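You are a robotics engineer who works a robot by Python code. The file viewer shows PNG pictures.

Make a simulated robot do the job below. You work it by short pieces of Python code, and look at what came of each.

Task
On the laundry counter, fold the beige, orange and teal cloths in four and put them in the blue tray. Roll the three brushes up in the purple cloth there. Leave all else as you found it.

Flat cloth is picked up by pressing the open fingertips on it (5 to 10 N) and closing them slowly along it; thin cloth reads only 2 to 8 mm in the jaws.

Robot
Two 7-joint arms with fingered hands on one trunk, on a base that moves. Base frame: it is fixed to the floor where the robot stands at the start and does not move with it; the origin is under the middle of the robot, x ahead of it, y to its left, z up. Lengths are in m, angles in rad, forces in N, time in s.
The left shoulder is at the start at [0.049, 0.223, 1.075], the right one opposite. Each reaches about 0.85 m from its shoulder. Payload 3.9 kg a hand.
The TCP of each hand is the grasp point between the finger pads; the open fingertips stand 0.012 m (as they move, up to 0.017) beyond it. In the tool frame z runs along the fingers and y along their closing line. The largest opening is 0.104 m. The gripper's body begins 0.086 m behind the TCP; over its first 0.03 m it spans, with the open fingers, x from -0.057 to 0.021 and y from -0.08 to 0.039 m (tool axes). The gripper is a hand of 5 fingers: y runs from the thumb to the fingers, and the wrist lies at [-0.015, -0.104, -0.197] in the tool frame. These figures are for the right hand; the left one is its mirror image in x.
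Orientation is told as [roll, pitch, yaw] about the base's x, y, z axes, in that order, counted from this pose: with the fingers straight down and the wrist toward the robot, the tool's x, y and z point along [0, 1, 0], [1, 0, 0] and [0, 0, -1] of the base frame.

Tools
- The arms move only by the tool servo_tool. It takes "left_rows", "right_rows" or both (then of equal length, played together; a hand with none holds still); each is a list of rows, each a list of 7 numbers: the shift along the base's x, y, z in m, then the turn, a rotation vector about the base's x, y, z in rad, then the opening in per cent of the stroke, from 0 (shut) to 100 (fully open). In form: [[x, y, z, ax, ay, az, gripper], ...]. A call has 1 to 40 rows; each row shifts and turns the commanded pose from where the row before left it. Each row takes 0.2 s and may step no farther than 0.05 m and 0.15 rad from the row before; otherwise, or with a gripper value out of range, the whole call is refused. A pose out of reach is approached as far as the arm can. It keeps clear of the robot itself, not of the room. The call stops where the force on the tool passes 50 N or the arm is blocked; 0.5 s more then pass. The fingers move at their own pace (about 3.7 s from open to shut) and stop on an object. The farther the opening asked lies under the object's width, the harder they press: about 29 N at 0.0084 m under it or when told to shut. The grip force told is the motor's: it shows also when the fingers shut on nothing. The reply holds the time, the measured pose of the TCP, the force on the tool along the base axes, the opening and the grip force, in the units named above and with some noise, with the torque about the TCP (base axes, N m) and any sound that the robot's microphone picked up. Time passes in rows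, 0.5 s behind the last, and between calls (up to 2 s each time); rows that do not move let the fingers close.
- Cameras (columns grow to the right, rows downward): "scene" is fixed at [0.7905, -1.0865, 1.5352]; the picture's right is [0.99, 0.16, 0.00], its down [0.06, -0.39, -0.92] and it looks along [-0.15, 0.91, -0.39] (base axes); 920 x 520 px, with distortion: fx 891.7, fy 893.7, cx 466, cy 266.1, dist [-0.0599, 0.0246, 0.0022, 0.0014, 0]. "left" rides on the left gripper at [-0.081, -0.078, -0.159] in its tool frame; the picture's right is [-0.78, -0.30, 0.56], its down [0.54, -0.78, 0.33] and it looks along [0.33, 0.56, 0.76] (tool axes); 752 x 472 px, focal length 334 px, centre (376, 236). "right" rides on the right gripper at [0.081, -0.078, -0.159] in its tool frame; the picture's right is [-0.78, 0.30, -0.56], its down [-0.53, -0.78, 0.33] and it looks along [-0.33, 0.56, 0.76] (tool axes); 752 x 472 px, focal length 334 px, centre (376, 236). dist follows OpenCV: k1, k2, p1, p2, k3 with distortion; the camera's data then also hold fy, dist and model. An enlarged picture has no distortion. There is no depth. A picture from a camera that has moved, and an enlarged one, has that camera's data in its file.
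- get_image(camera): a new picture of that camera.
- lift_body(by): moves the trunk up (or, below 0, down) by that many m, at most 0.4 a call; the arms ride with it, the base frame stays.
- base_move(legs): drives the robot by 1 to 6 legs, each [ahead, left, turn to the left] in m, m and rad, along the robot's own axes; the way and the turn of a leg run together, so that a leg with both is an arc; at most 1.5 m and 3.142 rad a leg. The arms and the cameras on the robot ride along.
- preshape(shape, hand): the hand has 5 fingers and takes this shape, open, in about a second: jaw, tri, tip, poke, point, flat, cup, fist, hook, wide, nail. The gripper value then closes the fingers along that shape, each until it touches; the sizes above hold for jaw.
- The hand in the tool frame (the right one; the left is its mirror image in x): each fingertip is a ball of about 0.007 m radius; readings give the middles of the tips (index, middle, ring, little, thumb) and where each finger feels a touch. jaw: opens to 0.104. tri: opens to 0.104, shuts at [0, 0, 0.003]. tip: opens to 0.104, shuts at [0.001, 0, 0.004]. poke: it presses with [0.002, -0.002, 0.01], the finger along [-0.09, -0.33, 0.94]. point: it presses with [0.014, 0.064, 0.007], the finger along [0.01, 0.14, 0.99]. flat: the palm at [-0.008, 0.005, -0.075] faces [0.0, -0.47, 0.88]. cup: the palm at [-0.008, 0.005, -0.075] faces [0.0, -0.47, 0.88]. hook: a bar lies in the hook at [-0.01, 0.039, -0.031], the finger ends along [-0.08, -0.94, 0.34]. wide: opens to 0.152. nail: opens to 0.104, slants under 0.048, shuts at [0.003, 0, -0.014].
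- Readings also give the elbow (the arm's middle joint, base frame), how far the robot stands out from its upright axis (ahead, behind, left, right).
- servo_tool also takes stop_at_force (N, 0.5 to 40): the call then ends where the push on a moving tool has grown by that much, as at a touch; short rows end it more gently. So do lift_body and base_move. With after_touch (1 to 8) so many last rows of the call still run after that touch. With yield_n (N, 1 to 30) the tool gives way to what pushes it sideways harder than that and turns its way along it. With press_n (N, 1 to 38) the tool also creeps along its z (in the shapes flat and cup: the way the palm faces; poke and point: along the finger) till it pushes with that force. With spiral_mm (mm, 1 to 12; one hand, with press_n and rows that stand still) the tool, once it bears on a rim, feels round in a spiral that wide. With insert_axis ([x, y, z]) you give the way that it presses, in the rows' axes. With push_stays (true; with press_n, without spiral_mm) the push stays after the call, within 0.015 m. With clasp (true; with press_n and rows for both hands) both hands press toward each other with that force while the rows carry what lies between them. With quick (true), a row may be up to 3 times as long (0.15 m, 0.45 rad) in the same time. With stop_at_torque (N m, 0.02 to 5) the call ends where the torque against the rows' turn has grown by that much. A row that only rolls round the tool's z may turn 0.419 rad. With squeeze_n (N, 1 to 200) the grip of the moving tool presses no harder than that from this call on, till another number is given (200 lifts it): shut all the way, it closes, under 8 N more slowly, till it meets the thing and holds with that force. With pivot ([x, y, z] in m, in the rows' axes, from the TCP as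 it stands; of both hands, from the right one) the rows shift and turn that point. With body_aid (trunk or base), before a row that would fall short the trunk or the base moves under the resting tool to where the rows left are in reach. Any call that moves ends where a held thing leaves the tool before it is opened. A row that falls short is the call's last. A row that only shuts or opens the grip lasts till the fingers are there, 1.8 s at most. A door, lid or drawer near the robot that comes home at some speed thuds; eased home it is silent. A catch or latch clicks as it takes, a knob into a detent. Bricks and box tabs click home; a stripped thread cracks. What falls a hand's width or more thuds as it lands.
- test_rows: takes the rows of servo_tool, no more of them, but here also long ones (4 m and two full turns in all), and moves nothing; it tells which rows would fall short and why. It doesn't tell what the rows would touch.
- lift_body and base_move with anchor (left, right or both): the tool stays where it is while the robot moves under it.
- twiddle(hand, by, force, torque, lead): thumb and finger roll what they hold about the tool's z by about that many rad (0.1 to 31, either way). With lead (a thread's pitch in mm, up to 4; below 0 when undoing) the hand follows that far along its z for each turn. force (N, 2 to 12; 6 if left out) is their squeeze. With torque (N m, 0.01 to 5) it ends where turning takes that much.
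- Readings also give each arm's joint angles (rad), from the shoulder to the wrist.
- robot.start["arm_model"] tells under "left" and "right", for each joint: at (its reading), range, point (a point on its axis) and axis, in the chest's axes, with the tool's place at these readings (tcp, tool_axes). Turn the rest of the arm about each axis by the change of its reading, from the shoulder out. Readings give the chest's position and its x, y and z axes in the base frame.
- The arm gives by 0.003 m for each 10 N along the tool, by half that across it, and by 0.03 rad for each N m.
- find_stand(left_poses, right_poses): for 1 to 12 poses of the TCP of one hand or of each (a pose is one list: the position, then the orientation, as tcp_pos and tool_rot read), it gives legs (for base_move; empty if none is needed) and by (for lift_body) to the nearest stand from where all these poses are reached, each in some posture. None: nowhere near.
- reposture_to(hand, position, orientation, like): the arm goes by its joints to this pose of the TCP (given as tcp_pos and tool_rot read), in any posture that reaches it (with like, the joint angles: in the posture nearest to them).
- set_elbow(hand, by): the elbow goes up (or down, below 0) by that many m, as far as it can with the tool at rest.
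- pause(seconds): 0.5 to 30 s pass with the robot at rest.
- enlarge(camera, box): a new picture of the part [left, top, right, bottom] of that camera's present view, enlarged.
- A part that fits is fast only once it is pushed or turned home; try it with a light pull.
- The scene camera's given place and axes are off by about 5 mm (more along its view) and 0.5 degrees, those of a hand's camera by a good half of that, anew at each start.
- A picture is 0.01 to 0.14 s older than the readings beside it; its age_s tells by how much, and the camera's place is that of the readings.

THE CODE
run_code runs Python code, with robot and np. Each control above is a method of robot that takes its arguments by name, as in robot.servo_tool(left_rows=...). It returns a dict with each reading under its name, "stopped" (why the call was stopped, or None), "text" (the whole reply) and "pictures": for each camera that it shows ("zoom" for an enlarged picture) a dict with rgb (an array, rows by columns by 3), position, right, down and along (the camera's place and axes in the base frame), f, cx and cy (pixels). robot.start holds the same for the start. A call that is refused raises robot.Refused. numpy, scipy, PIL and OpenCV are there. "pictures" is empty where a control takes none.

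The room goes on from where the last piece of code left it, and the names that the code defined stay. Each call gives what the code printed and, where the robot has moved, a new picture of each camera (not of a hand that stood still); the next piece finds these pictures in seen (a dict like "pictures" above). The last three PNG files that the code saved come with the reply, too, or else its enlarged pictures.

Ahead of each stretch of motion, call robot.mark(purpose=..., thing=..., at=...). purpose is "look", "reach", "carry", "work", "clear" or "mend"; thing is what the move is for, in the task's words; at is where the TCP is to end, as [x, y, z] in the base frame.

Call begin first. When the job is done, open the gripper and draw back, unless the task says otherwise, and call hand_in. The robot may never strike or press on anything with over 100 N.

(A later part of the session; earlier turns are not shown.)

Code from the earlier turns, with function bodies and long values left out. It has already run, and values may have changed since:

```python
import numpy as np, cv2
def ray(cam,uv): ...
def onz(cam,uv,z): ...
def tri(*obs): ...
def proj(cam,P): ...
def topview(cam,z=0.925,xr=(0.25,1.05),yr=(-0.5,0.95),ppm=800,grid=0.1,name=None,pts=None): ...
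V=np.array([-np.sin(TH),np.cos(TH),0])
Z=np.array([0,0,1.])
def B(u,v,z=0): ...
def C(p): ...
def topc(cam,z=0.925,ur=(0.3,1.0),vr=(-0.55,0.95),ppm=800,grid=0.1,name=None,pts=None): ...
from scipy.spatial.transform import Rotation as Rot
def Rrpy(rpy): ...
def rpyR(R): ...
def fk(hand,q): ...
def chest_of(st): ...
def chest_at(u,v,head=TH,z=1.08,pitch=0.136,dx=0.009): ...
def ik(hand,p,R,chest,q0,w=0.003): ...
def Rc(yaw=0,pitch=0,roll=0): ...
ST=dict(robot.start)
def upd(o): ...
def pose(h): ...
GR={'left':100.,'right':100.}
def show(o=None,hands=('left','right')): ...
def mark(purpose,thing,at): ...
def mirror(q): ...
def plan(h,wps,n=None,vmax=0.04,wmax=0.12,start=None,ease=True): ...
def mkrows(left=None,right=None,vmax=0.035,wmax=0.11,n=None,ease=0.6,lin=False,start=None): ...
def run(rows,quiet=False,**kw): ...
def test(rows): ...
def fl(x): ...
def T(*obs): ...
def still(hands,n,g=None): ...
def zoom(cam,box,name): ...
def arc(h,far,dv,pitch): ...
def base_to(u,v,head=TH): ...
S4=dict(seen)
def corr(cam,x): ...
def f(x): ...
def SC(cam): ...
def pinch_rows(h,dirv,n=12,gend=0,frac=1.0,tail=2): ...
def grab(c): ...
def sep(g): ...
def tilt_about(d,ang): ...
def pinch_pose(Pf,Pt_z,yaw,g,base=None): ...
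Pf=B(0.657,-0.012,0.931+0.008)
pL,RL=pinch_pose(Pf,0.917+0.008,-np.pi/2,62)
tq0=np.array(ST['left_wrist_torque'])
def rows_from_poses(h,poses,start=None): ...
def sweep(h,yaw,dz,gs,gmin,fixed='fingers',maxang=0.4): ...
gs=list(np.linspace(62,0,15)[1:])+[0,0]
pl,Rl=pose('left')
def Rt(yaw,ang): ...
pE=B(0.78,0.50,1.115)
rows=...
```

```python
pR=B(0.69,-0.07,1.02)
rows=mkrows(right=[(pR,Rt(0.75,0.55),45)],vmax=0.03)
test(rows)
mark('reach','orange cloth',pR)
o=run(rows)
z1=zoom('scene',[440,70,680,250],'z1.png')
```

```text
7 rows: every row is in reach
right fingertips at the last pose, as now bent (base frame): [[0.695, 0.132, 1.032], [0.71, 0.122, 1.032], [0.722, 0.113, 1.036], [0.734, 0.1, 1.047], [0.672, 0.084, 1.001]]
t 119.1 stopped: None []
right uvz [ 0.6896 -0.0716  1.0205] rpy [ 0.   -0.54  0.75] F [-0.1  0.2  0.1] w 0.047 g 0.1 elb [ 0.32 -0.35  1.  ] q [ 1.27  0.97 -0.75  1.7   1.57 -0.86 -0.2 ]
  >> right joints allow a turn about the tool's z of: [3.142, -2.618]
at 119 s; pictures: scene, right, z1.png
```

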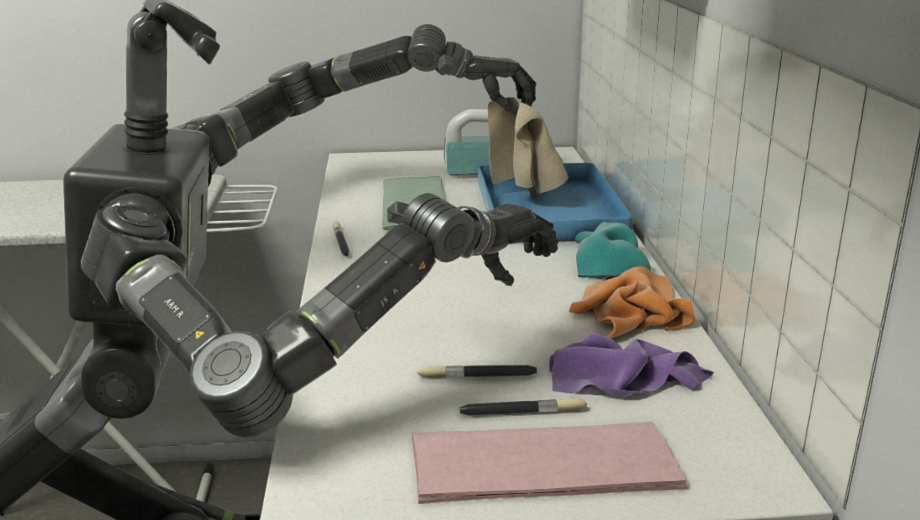

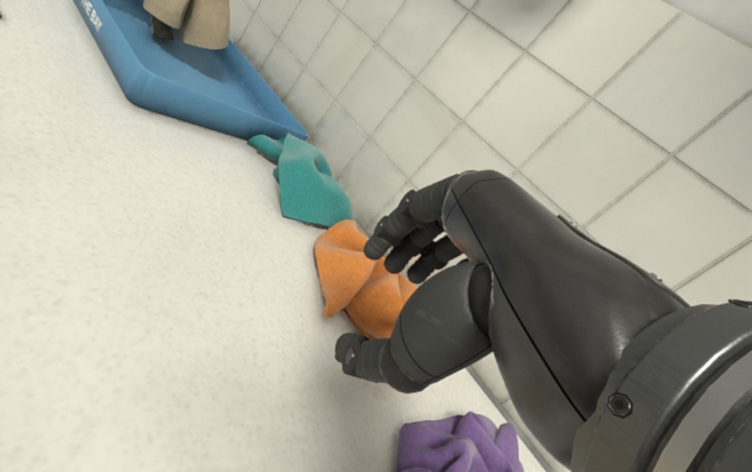

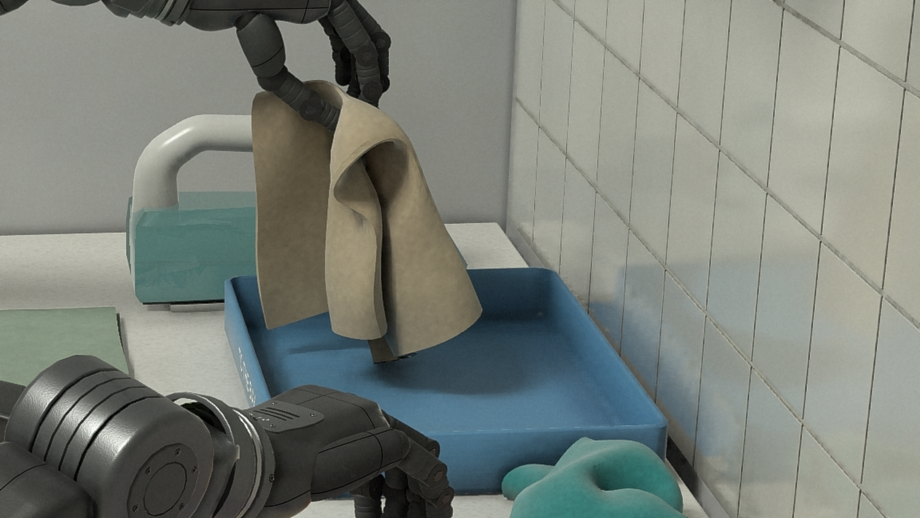

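```python
pE=B(0.90,0.52,1.066)
rows=mkrows(left=[(B(0.875,0.52,1.11),Rt(-0.2,0.75)),(pE,Rt(-0.25,0.85))],vmax=0.022)
test(rows)
mark('carry','beige cloth',B(0.765,0.525,0.94))
o=run(rows,stop_at_force=None) if 0 else run(rows)
z1=zoom('scene',[440,70,680,250],'z1.png');zoom('right',[60,0,330,150],'z3.png');
```

```text
8 rows: every row is in reach
left fingertips at the last pose, as now bent (base frame): [[0.754, 0.723, 1.075], [0.755, 0.74, 1.076], [0.749, 0.757, 1.074], [0.74, 0.772, 1.084], [0.737, 0.729, 1.06]]
t 121.2 stopped: None []
left uvz [0.9008 0.5203 1.066 ] rpy [-0.   -0.85 -0.25] F [-0.4  1.2 -0.1] w 0.0148 g 16.0 elb [0.4  0.55 1.06] q [ 1.61  0.67 -1.04  0.69  1.96 -0.43 -0.78]
  >> left joints allow a turn about the tool's z of: [0.175, 0.0]
at 121 s; pictures: scene, left, z1.png, z3.png
```

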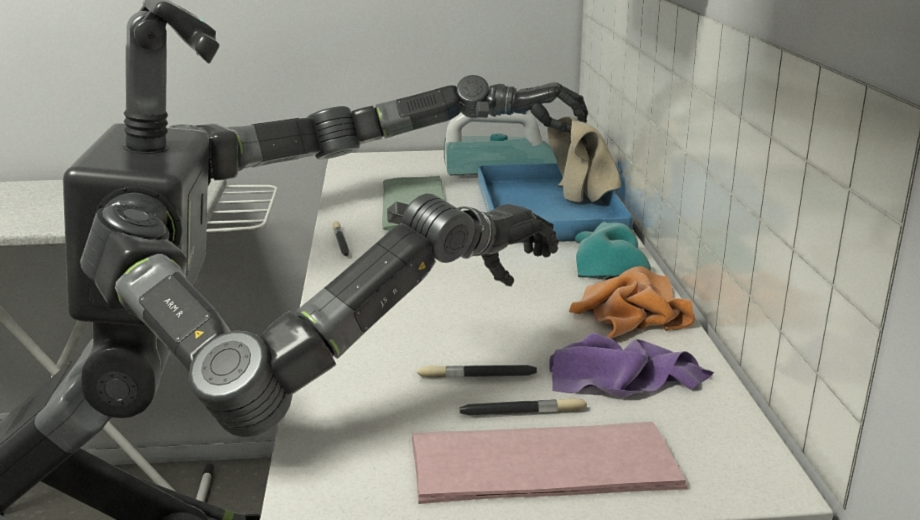

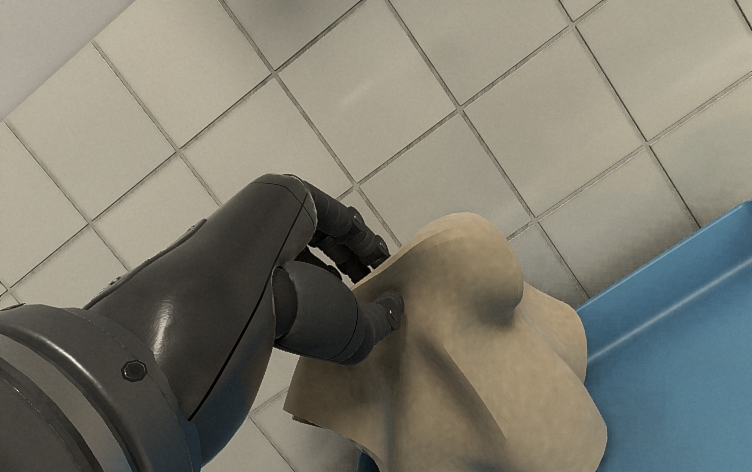

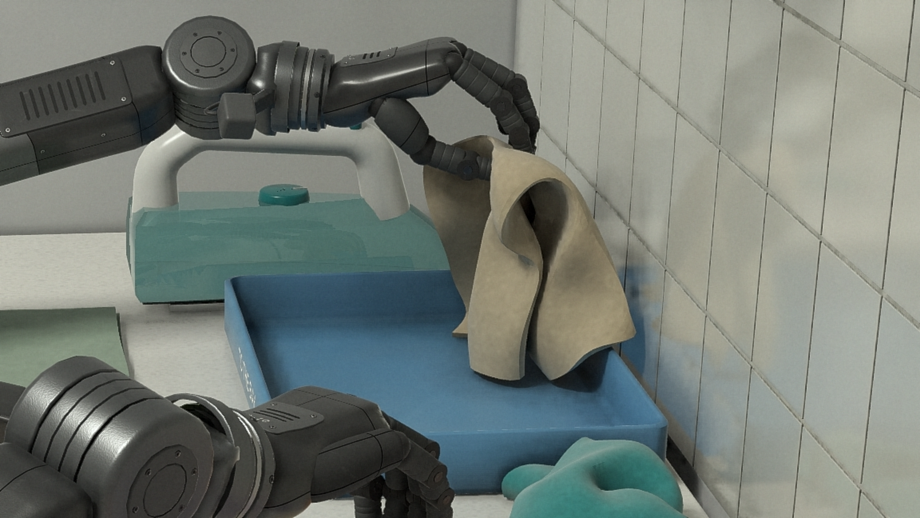

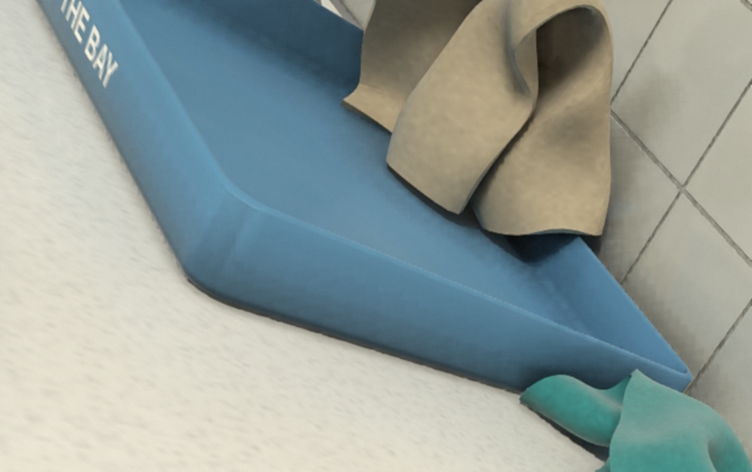

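```python
pE=B(0.768,0.527,0.948)
rows=mkrows(left=[(B(0.85,0.523,1.066),Rt(-0.2,0.8)),(B(0.805,0.526,1.035),Rt(-0.12,0.62)),(B(0.776,0.527,0.99),Rt(-0.04,0.45)),(pE,Rt(0,0.3))],vmax=0.018)
test(rows)
o=run(rows)
z1=zoom('scene',[440,70,680,250],'z1.png');zoom('right',[60,0,330,150],'z3.png');
```

```text
13 rows: every row is in reach
left fingertips at the last pose, as now bent (base frame): [[0.629, 0.701, 0.949], [0.625, 0.717, 0.949], [0.615, 0.732, 0.952], [0.608, 0.746, 0.963], [0.605, 0.699, 0.946]]
t 124.5 stopped: None []
left uvz [0.767  0.5268 0.9519] rpy [-0.   -0.31  0.  ] F [-2.   1.3  6.6] w 0.0124 g 16.3 elb [0.32 0.63 1.1 ] q [ 1.8   1.02 -1.62  1.38  1.18 -0.74  0.55]
  >> left joints allow a turn about the tool's z of: [1.222, -2.094]
at 124 s; pictures: scene, left, z1.png, z3.png
```

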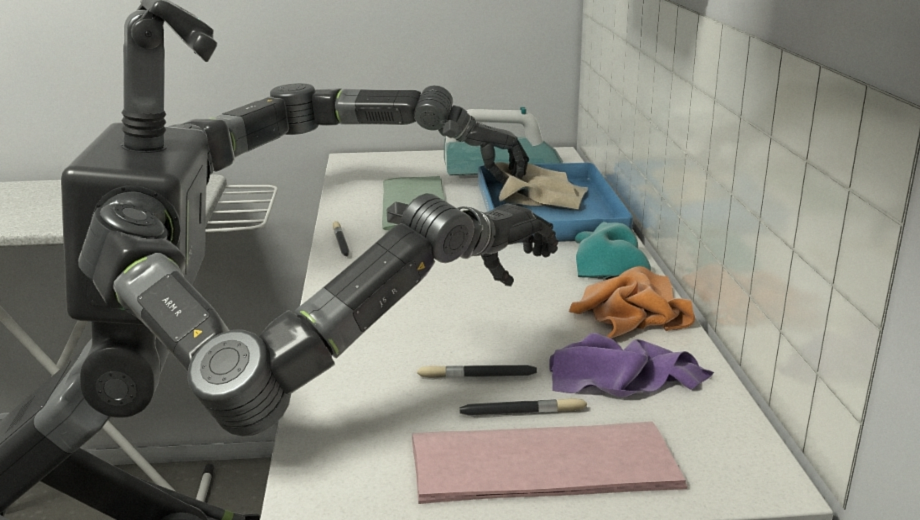

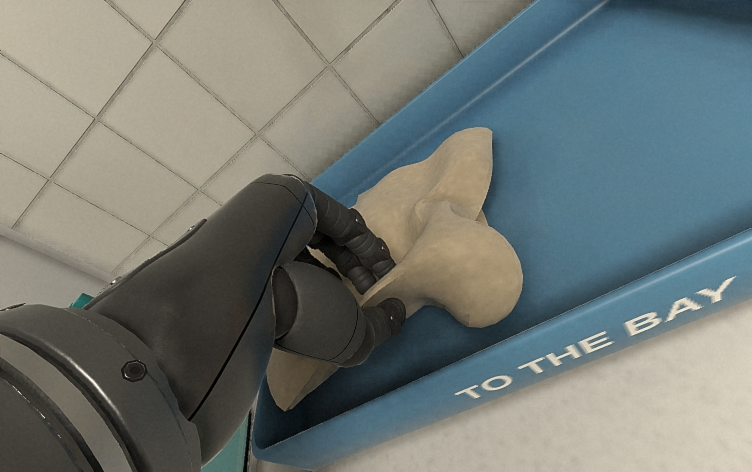

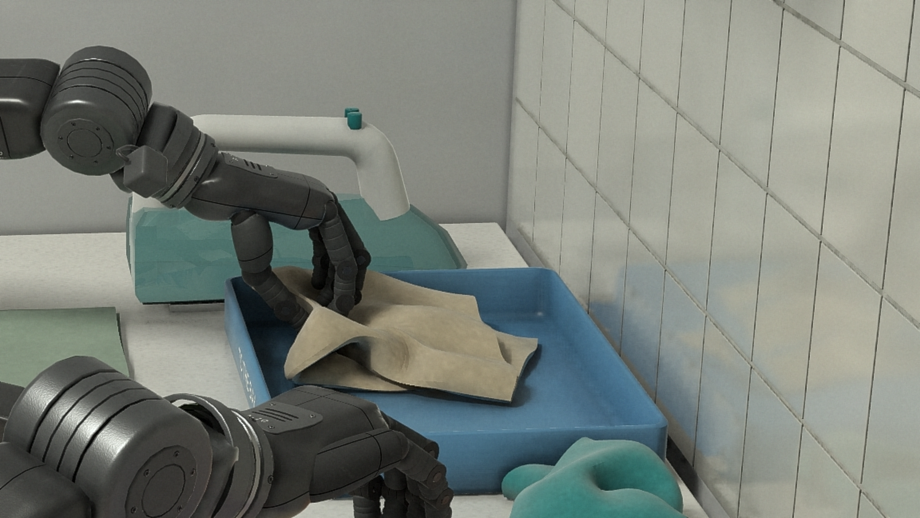

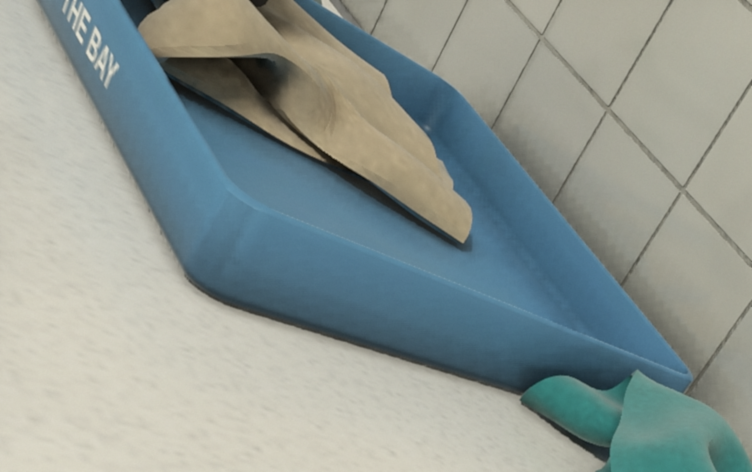

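```python
pl,Rl=pose('left')
mark('clear','beige cloth',B(0.72,0.44,1.07))
rows=mkrows(left=[(pl+B(0.002,0,0.006),Rt(0,0.27),18),(pl+B(0.008,0,0.012),Rt(0,0.2),40),(pl+B(0.002,0,0.06),Rt(0,0.15),48),(B(0.72,0.46,1.07),Rt(0,0.1),50)],n=14,ease=0.2)
rows=mkrows(left=[(pl+B(0.002,0,0.006),Rt(0,0.27),18),(pl+B(0.008,0,0.012),Rt(0,0.2),40)],n=8,ease=0)
o=run(rows,quiet=True)
o=run(mkrows(left=[(pl+B(0.002,0,0.06),Rt(0,0.15),48),(B(0.72,0.58,1.09),Rt(-0.2,0.1),50)]))
z1=zoom('scene',[460,140,660,250],'z1.png');zoom('right',[60,0,330,150],'z3.png');
```

```text
t 128.8 stopped: None []
left uvz [0.7196 0.5807 1.0903] rpy [-0.  -0.1 -0.2] F [-0.8 -0.1 -0.2] w 0.051 g 0.0 elb [0.32 0.62 1.15] q [ 2.07  0.95 -1.48  1.    1.65 -1.26 -0.14]
  >> left joints allow a turn about the tool's z of: [0.524, -1.92]
at 129 s; pictures: scene, left, z1.png, z3.png
```

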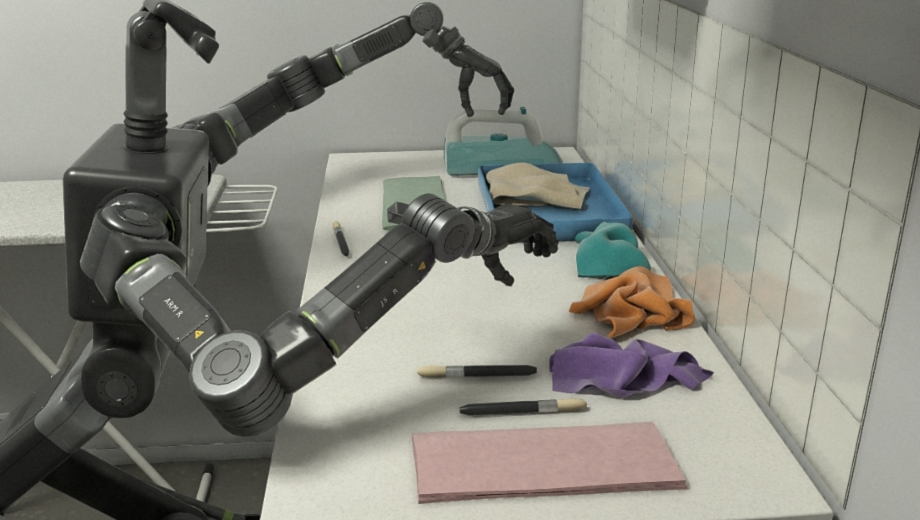

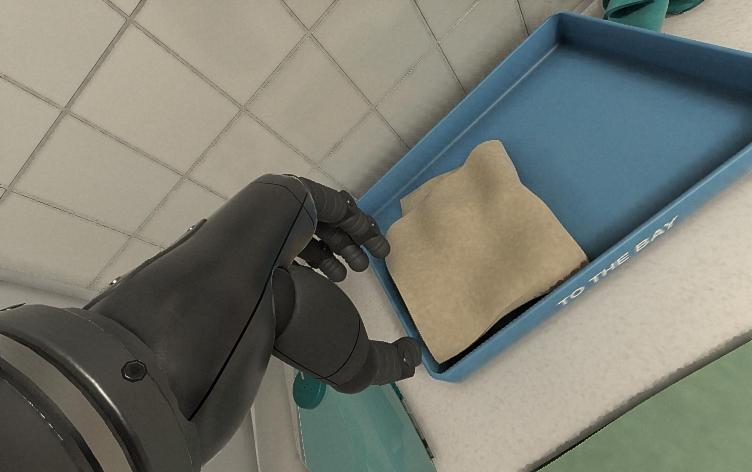

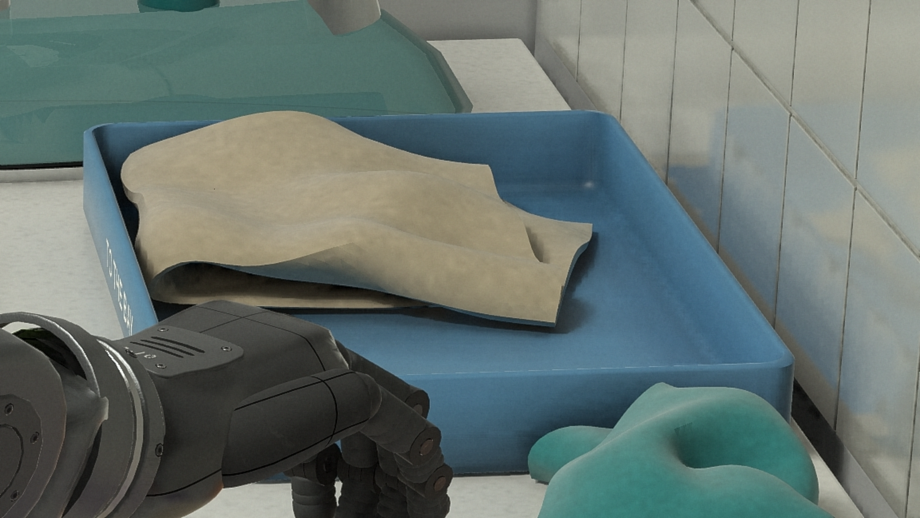

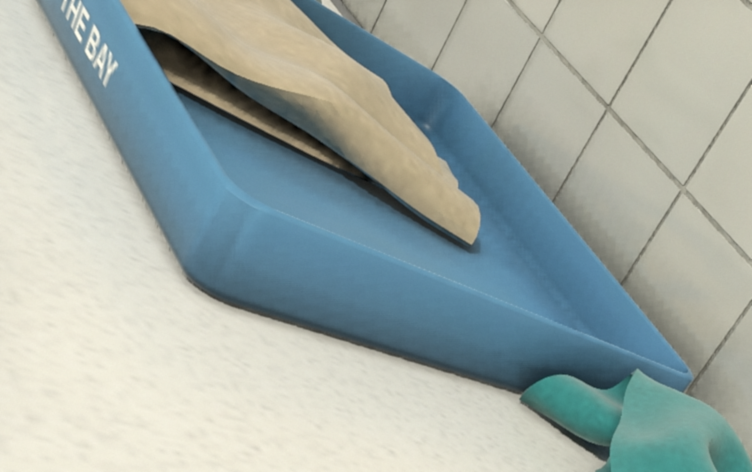

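```python
S5=dict(seen)
z2=zoom('left',[360,120,620,400],'z2.png');z1=zoom('scene',[478,150,600,220],'z1.png');z1c=SC(z1)
a=topc(S5['left'],z=0.935,ur=(0.66,0.98),vr=(0.36,0.68),ppm=1800,grid=0.05,name='t1.png')
```

```text
at 129 s; pictures: z2.png, z1.png, t1.png
```

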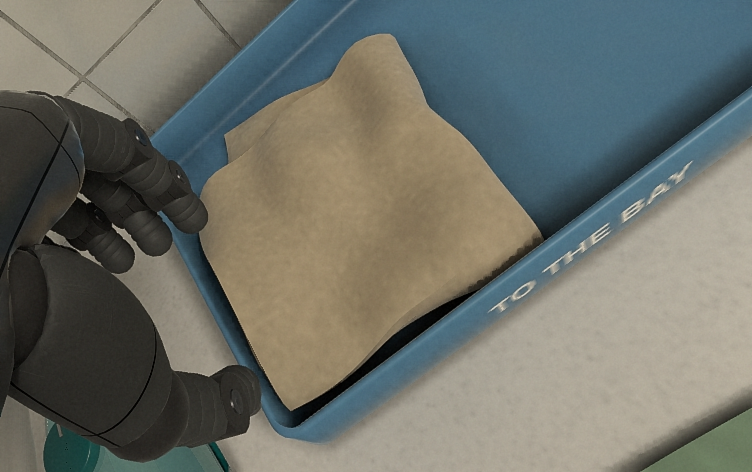

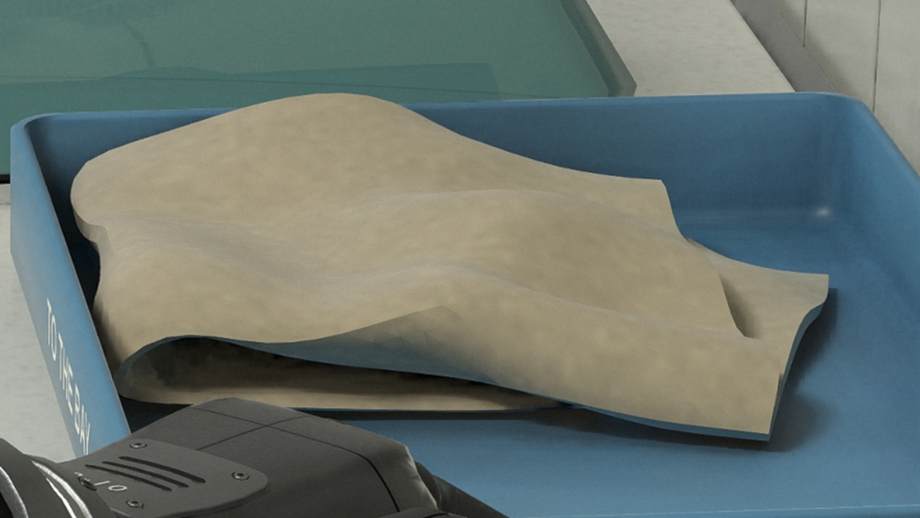

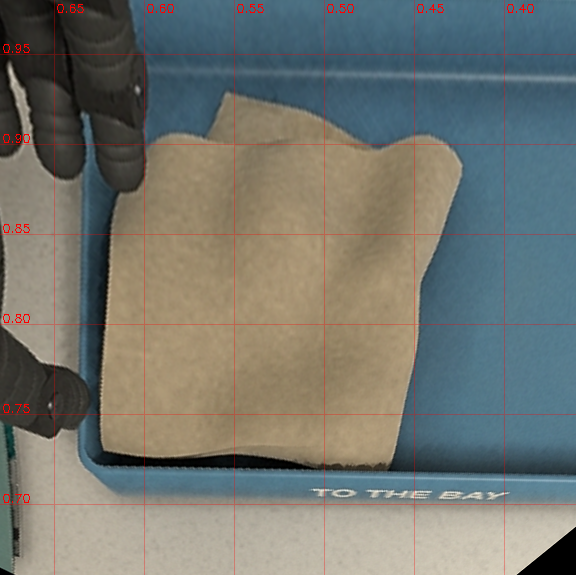

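```python
z3=zoom('right',[100,0,280,110],'z3.png')
def onv(cam,uv,v):
    o,d=ray(cam,uv);return C(o+d*(v-o@V)/(d@V))
for p in ((135,402),(300,410),(500,408),(570,405),(768,440)): print('scene',np.round(C(onz(z1c,p,0.916)),4))
print('hump',onv(z1c,(340,95),0.6),onv(z1c,(450,190),0.53),onv(z1c,(440,305),0.455))
print('flap corner',T((z1c,(768,440)),(z2,(390,36))))
print('inner corner',T((z1c,(828,275)),(z2,(224,134))))
print('floor corner',T((z1c,(822,212)),(S4['right'],(0,0))) if 0 else '')
```

```text
scene [0.7253 0.4744 0.916 ]
scene [0.7699 0.463  0.916 ]
scene [0.8253 0.4586 0.916 ]
scene [0.845  0.4589 0.916 ]
scene [0.8933 0.4251 0.916 ]
hump [0.80266927 0.6        0.96396271] [0.82290606 0.53       0.95646109] [0.80673289 0.455      0.94797154]
flap corner (array([0.8948, 0.4207, 0.92  ]), [0.0035, 0.0035])
inner corner (array([0.942 , 0.5558, 0.9195]), [0.0018, 0.0018])
floor corner
at 129 s; pictures: z3.png
```

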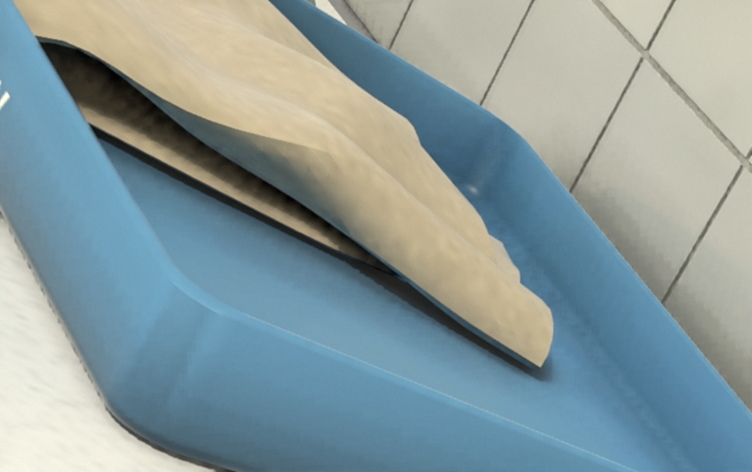

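```python
YW=1.22
Pf=B(0.80,0.502,0.935+0.01)
pL,RL=pinch_pose(Pf,0.921+0.01,YW,50);print(C(pL),C(pL+RL@[0,-sep(50)/2,0.003]))
rows=mkrows(left=[(B(0.765,0.49,1.03),Rt(0.8,0.2),50),(pL+B(0,0,0.04),RL,50),(pL,RL,50)],vmax=0.03)
test(rows)
test(mkrows(left=[(pL,RL,50),(B(0.795,0.495,0.935),Rt(YW,0.36)),(B(0.795,0.35,0.965),Rt(YW,0.3))]))
```

```text
[0.78864405 0.47096697 0.94139532] [0.77783481 0.44142797 0.93097383]
17 rows: every row is in reach
left fingertips at the last pose, as now bent (base frame): [[0.654, 0.686, 0.945], [0.637, 0.688, 0.945], [0.62, 0.689, 0.949], [0.605, 0.689, 0.961], [0.642, 0.623, 0.931]]
22 rows: every row is in reach
left fingertips at the last pose, as now bent (base frame): [[0.691, 0.571, 0.971], [0.674, 0.572, 0.971], [0.657, 0.573, 0.975], [0.642, 0.572, 0.987], [0.679, 0.508, 0.952]]
at 129 s; pictures: scene
```

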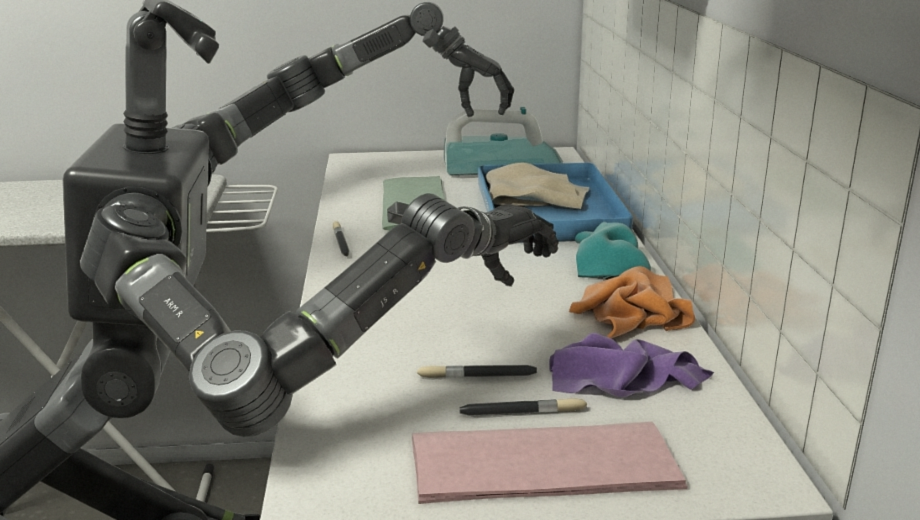

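```python
mark('mend','beige cloth',pL)
o=run(rows,quiet=True)
tq0=np.array(ST['left_wrist_torque'])
o=run(still(['left'],6),press_n=8)
print(ST['left_fingertips'],C(ST['left_wrist_torque']-tq0))
z1=zoom('scene',[460,130,660,250],'z1.png');zoom('right',[60,0,330,150],'z3.png');
```

```text
t 134.3 stopped: None [('left_touch', [None, None, None, None, [-0.0044, -0.0364, 0.0123]])]
left uvz [0.7899 0.4709 0.935 ] rpy [-0.   -0.23  1.22] F [-0.8 -0.9  8.6] w 0.0506 g 0.1 elb [0.44 0.45 1.12] q [ 1.85  0.34 -1.83  0.82  0.95 -1.61  1.68]
  >> left_mean force: [-0.14, -0.41, 4.68] | left_touch: [-, -, -, -, [-0.0044, -0.0364, 0.0123]] | right_mean force: [-0.1, 0.22, 0.31] | left joints allow a turn about the tool's z of: [2.269, -0.349]
[[-0.0059, 0.0328, 0.0045], [0.0115, 0.0328, 0.0033], [0.0278, 0.034, -0.0008], [0.0434, 0.0348, -0.0116], [-0.0002, -0.0327, 0.0028]] [-0.15313004 -0.03242207 -0.02      ]
at 134 s; pictures: scene, left, z1.png, z3.png
```

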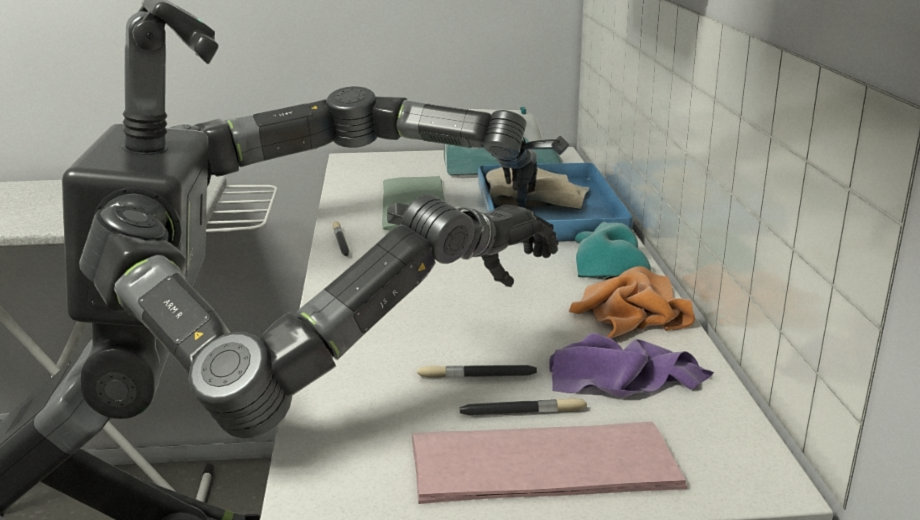

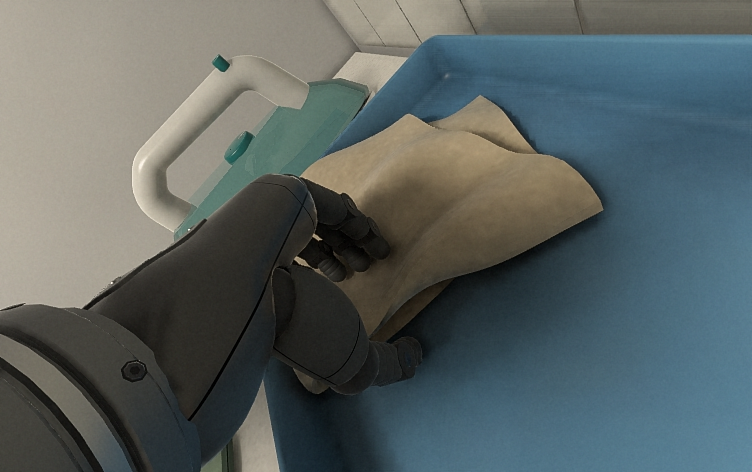

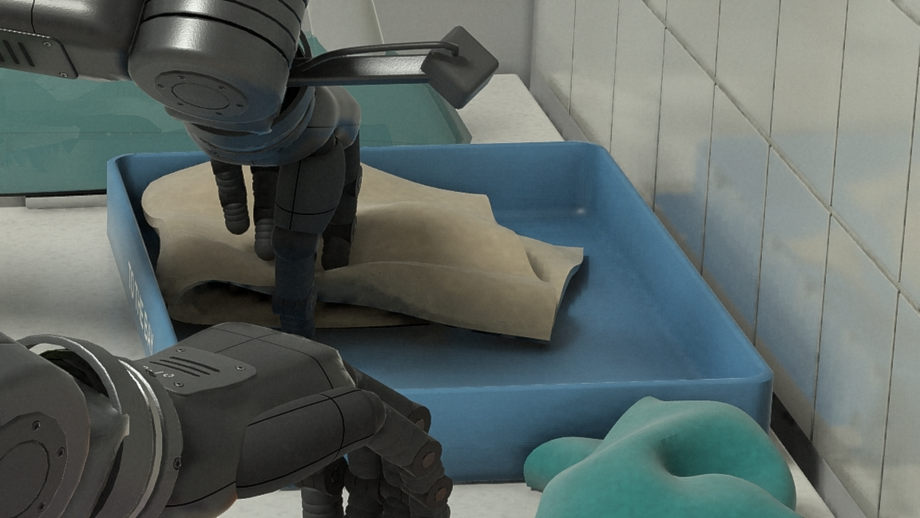

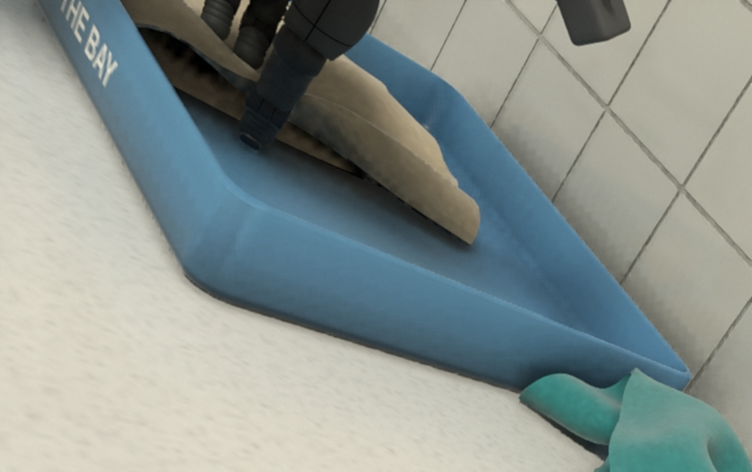

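```python
gs=list(np.linspace(50,0,13)[1:])+[0,0]
rows=sweep('left',YW,0.0128,gs,15,maxang=0.42)
mark('mend','beige cloth',pose('left')[0]+0.018*V)
o=run(rows,press_n=8,squeeze_n=16)
print(ST['left_fingertips'],C(ST['left_wrist_torque']-tq0))
z1=zoom('scene',[460,130,660,250],'z1.png');zoom('right',[60,0,330,150],'z3.png');zoom('left',[260,150,560,400],'z2.png');
```

```text
t 137.6 stopped: None []
left uvz [0.7965 0.4885 0.9344] rpy [ 0.   -0.42  1.22] F [0.1 0.3 9.1] w 0.0124 g 16.4 elb [0.44 0.45 1.11] q [ 1.83  0.33 -1.91  0.85  0.8  -1.61  1.76]
  >> left_mean force: [0.08, -0.47, 8.33] | right_mean force: [-0.21, 0.15, 0.11] | left joints allow a turn about the tool's z of: [2.269, -0.349]
[[-0.0064, 0.0107, 0.0034], [0.0103, 0.0143, 0.0038], [0.028, 0.0108, -0.0001], [0.0433, 0.0099, -0.0129], [-0.0025, -0.0096, 0.0007]] [ 0.05595053  0.01641763 -0.1       ]
at 138 s; pictures: scene, left, z1.png, z3.png, z2.png
```

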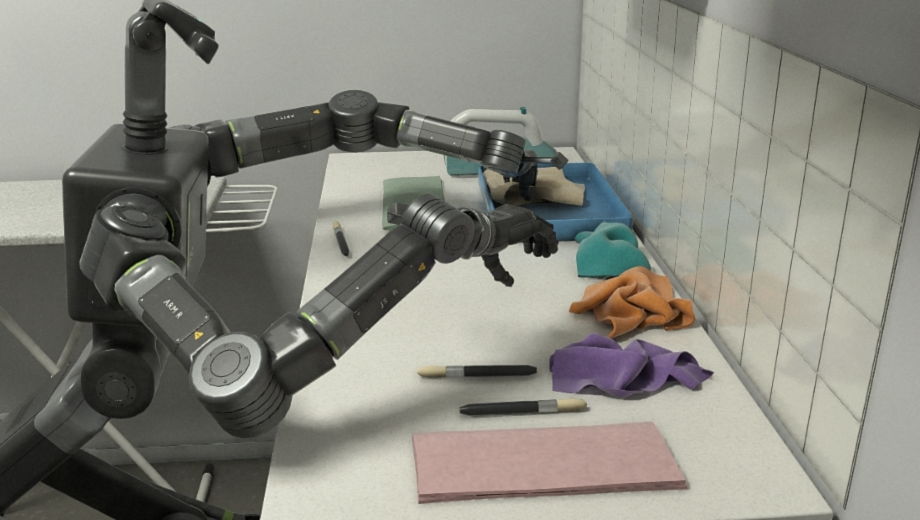

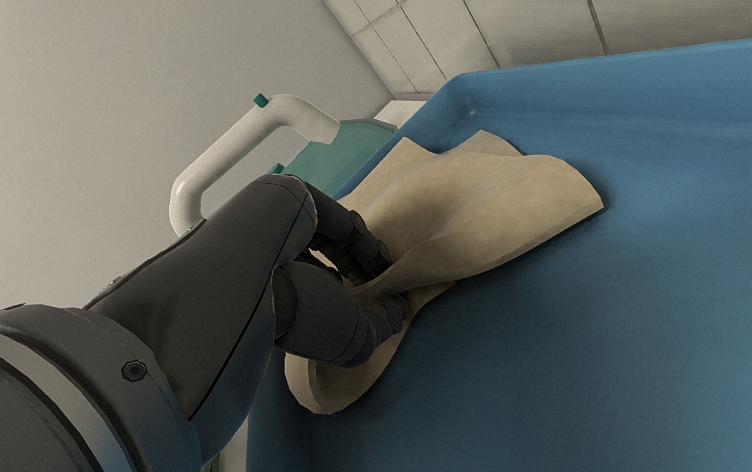

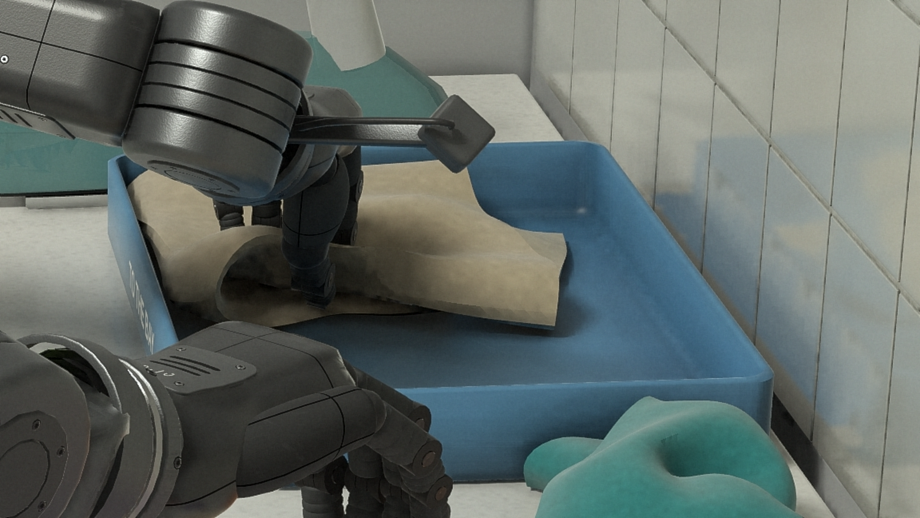

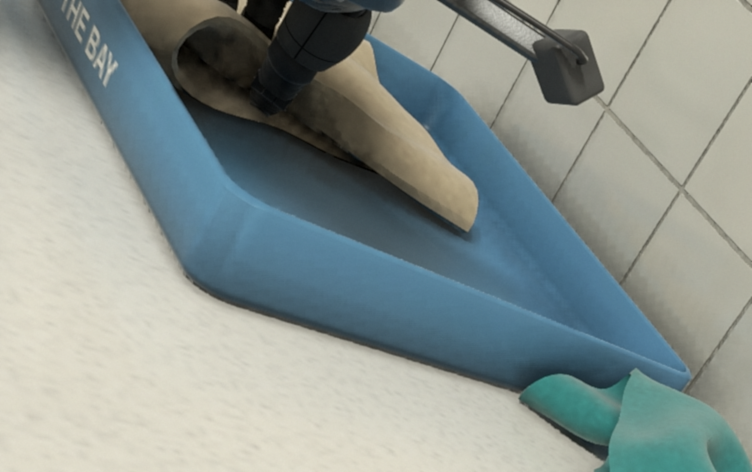

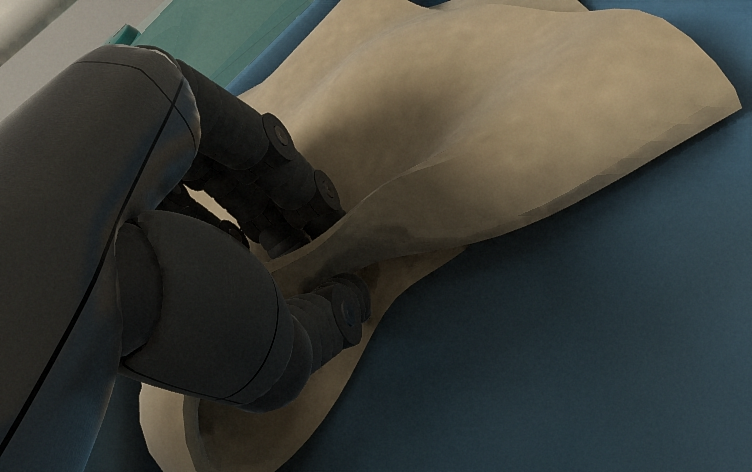

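```python
pl,Rl=pose('left')
mark('mend','beige cloth',pl+B(0.005,-0.13,0))
rows=mkrows(left=[(pl+B(0.001,-0.004,0.0005),Rt(YW,0.5)),(pl+B(0.004,-0.045,0.0005),)],n=8,ease=0.2)
o=run(rows,press_n=4)
print(C(ST['left_wrist_torque']-tq0))
z1=zoom('scene',[460,130,660,250],'z1.png');zoom('right',[60,0,330,150],'z3.png');
```

```text
t 139.7 stopped: None []
left uvz [0.8008 0.448  0.933 ] rpy [-0.   -0.5   1.23] F [ 0.2  4.8 12.1] w 0.011 g 16.1 elb [0.45 0.41 1.1 ] q [ 1.8   0.22 -1.92  0.79  0.75 -1.67  1.8 ]
  >> left joints allow a turn about the tool's z of: [2.443, -0.175]
[ 0.13588604  0.00591463 -0.11      ]
at 140 s; pictures: scene, left, z1.png, z3.png
```

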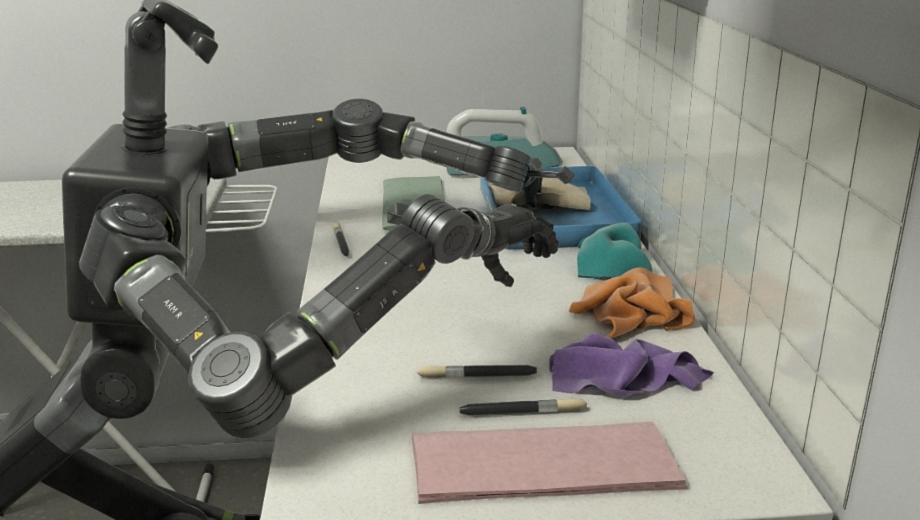

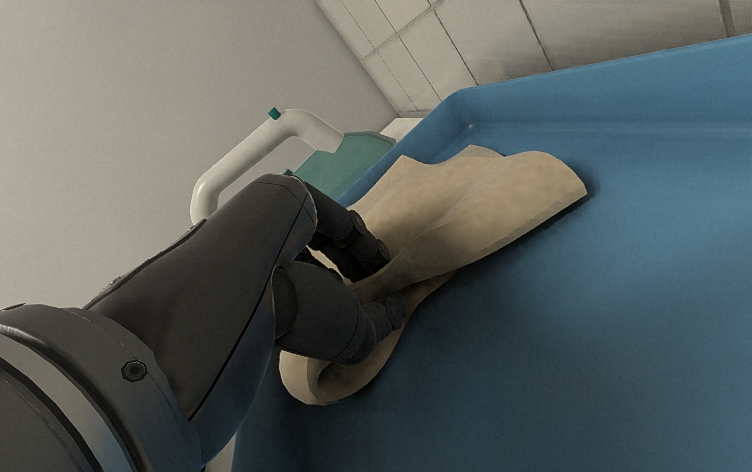

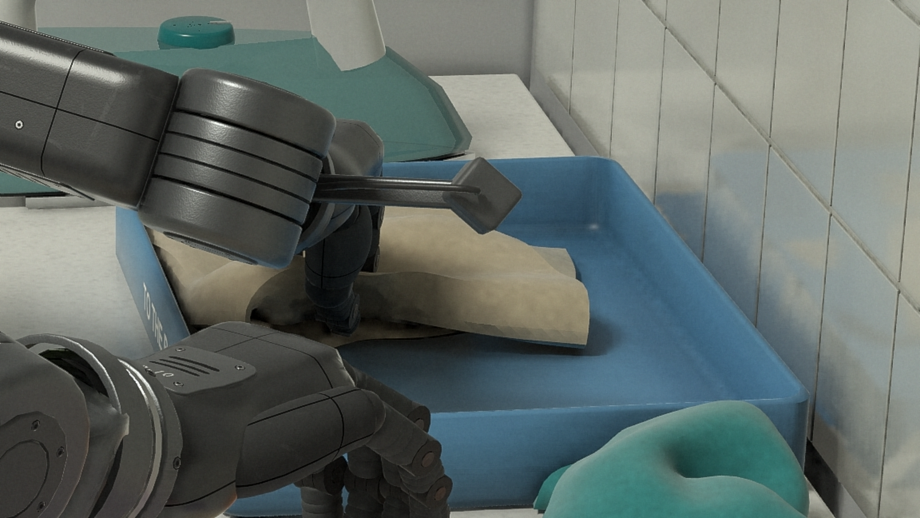

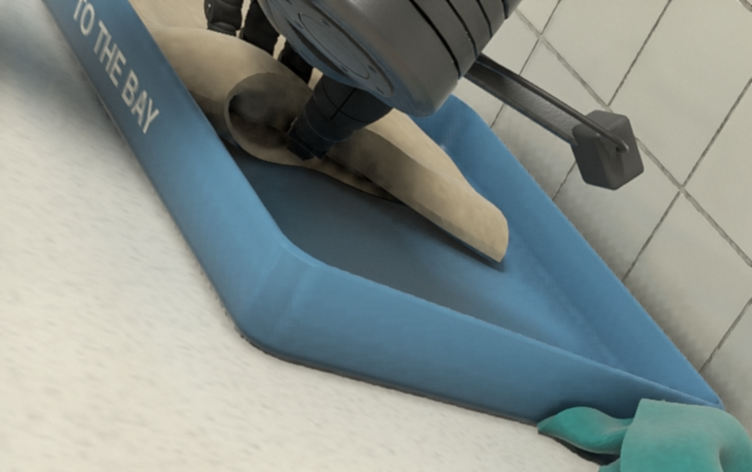

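```python
p2,_=pose('left')
mark('mend','blue tray',p2+B(-0.005,0.042,0))
rows=mkrows(left=[(p2+B(-0.005,0.043,0),)],n=8,ease=0.4)
o=run(rows)
z1=zoom('scene',[460,130,660,250],'z1.png');zoom('right',[60,0,330,150],'z3.png');
```

```text
t 141.6 stopped: None []
left uvz [0.7964 0.4874 0.9333] rpy [-0.   -0.5   1.22] F [-0.5 -2.  11.6] w 0.0108 g 16.1 elb [0.45 0.45 1.1 ] q [ 1.81  0.32 -1.91  0.88  0.72 -1.64  1.79]
  >> left joints allow a turn about the tool's z of: [2.443, -0.349]
at 142 s; pictures: scene, left, z1.png, z3.png
```

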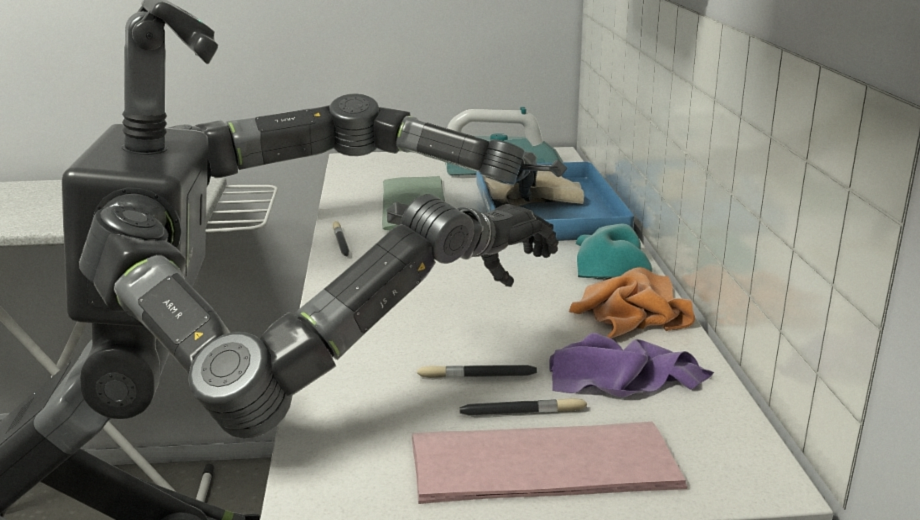

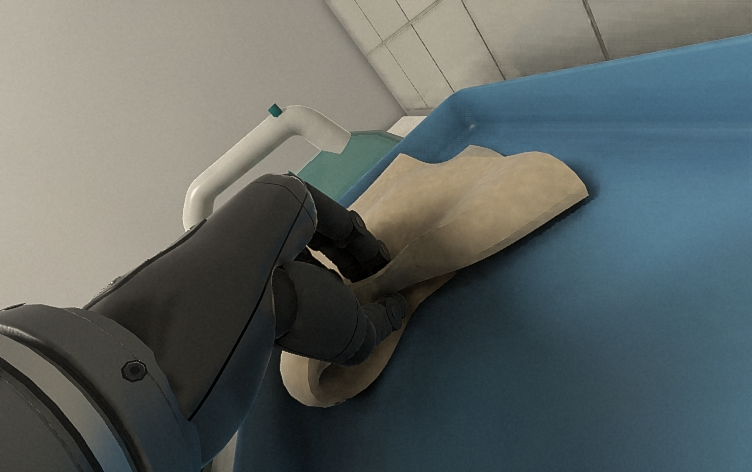

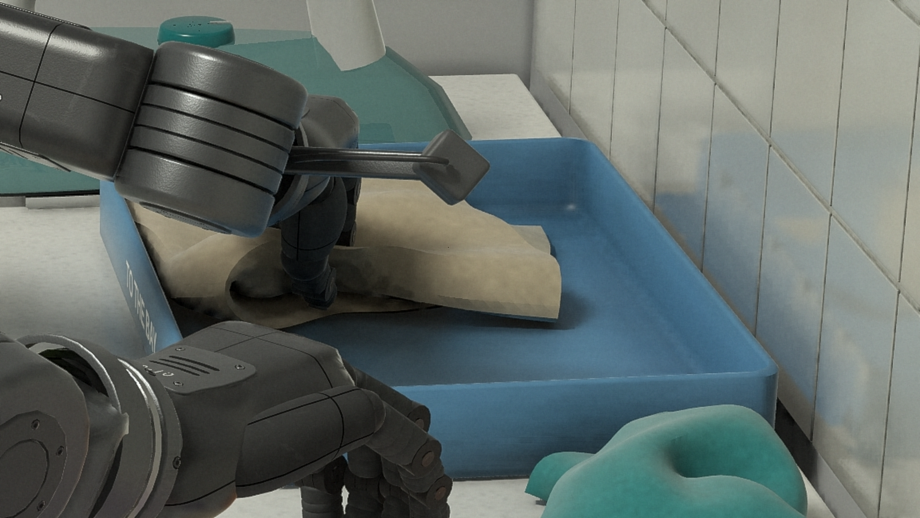

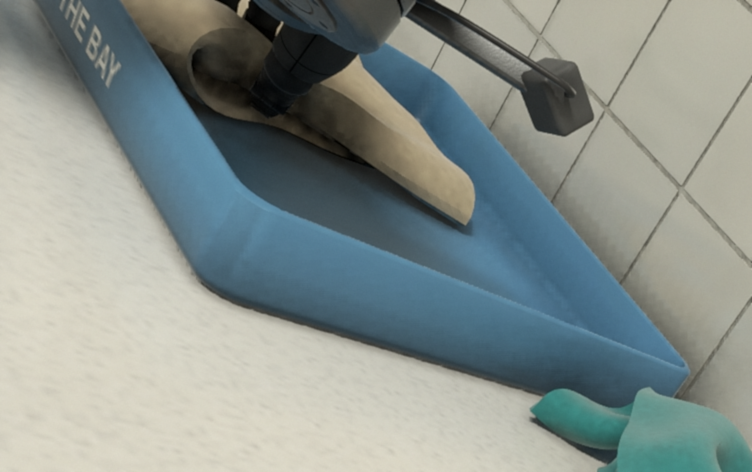

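```python
pl,Rl=pose('left')
Pt=pl+Rl@np.array(ST['left_fingertips'][4]);print(C(Pt))
def thumb_pose(Pt,yaw,ang,g):
    R=Rt(yaw,ang);return Pt-R@np.array([0,-sep(g)/2,0.0028]),R,g
Pt2=Pt+[0,0,0.0022]
mark('mend','beige cloth',thumb_pose(Pt2,YW,0.25,55)[0])
poses=[(pl+[0,0,0.002],Rl,5)]+[thumb_pose(Pt2,YW,0.52,g) for g in (10,15,20,25,30,35,40,45,50,55,55)]
o=run(rows_from_poses('left',poses))
print(C(ST['left_wrist_torque']-tq0))
pl,Rl=pose('left');Pt3=pl+Rl@np.array(ST['left_fingertips'][4]);print(C(Pt3))
poses=[thumb_pose(Pt3,YW,a,55) for a in np.linspace(0.5,0.1,11)[1:]]
o=run(rows_from_poses('left',poses,start=thumb_pose(Pt3,YW,0.52,55)[:2]),stop_at_force=3)
pl,Rl=pose('left');print([np.round(C(pl+Rl@np.array(t)),4).tolist() for t in ST['left_fingertips']]);print(C(ST['left_wrist_torque']-tq0))
z1=zoom('scene',[460,130,660,250],'z1.png');zoom('right',[60,0,330,150],'z3.png');
```

```text
[0.79601719 0.48105255 0.92897482]
t 144.5 stopped: None []
left uvz [0.8055 0.5107 0.9502] rpy [-0.   -0.51  1.22] F [-0.3  3.  11. ] w 0.0642 g 0.1 elb [0.45 0.45 1.11] q [ 1.82  0.33 -1.9   0.81  0.71 -1.6   1.73]
  >> left joints allow a turn about the tool's z of: [2.269, -0.175]
[-0.29451753  0.13877833 -0.09      ]
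[0.79357117 0.47926601 0.92883675]
t 146.0 stopped: stopped in row 4 (left hand): the force on the tool changed by as much as was asked; the commanded pose now lies on the row's line, as far along as the tool got []
left uvz [0.8068 0.5106 0.9449] rpy [ 0.01 -0.41  1.21] F [-0.4  0.6 -0.1] w 0.0356 g 9.2 elb [0.44 0.45 1.11] q [ 1.82  0.34 -1.85  0.77  0.77 -1.57  1.66]
  >> left joints allow a turn about the tool's z of: [2.094, -0.175] | stopped in row 4 (left hand): the force on the tool changed by as much as was asked; the commanded pose now lies on the row's line, as far along as the tool got
[[0.8186, 0.5268, 0.9501], [0.8042, 0.5364, 0.9516], [0.7869, 0.539, 0.9533], [0.7736, 0.5419, 0.9665], [0.8018, 0.4936, 0.9362]]
[-0.01976645 -0.03618408 -0.04      ]
at 147 s; pictures: scene, left, z1.png, z3.png
```

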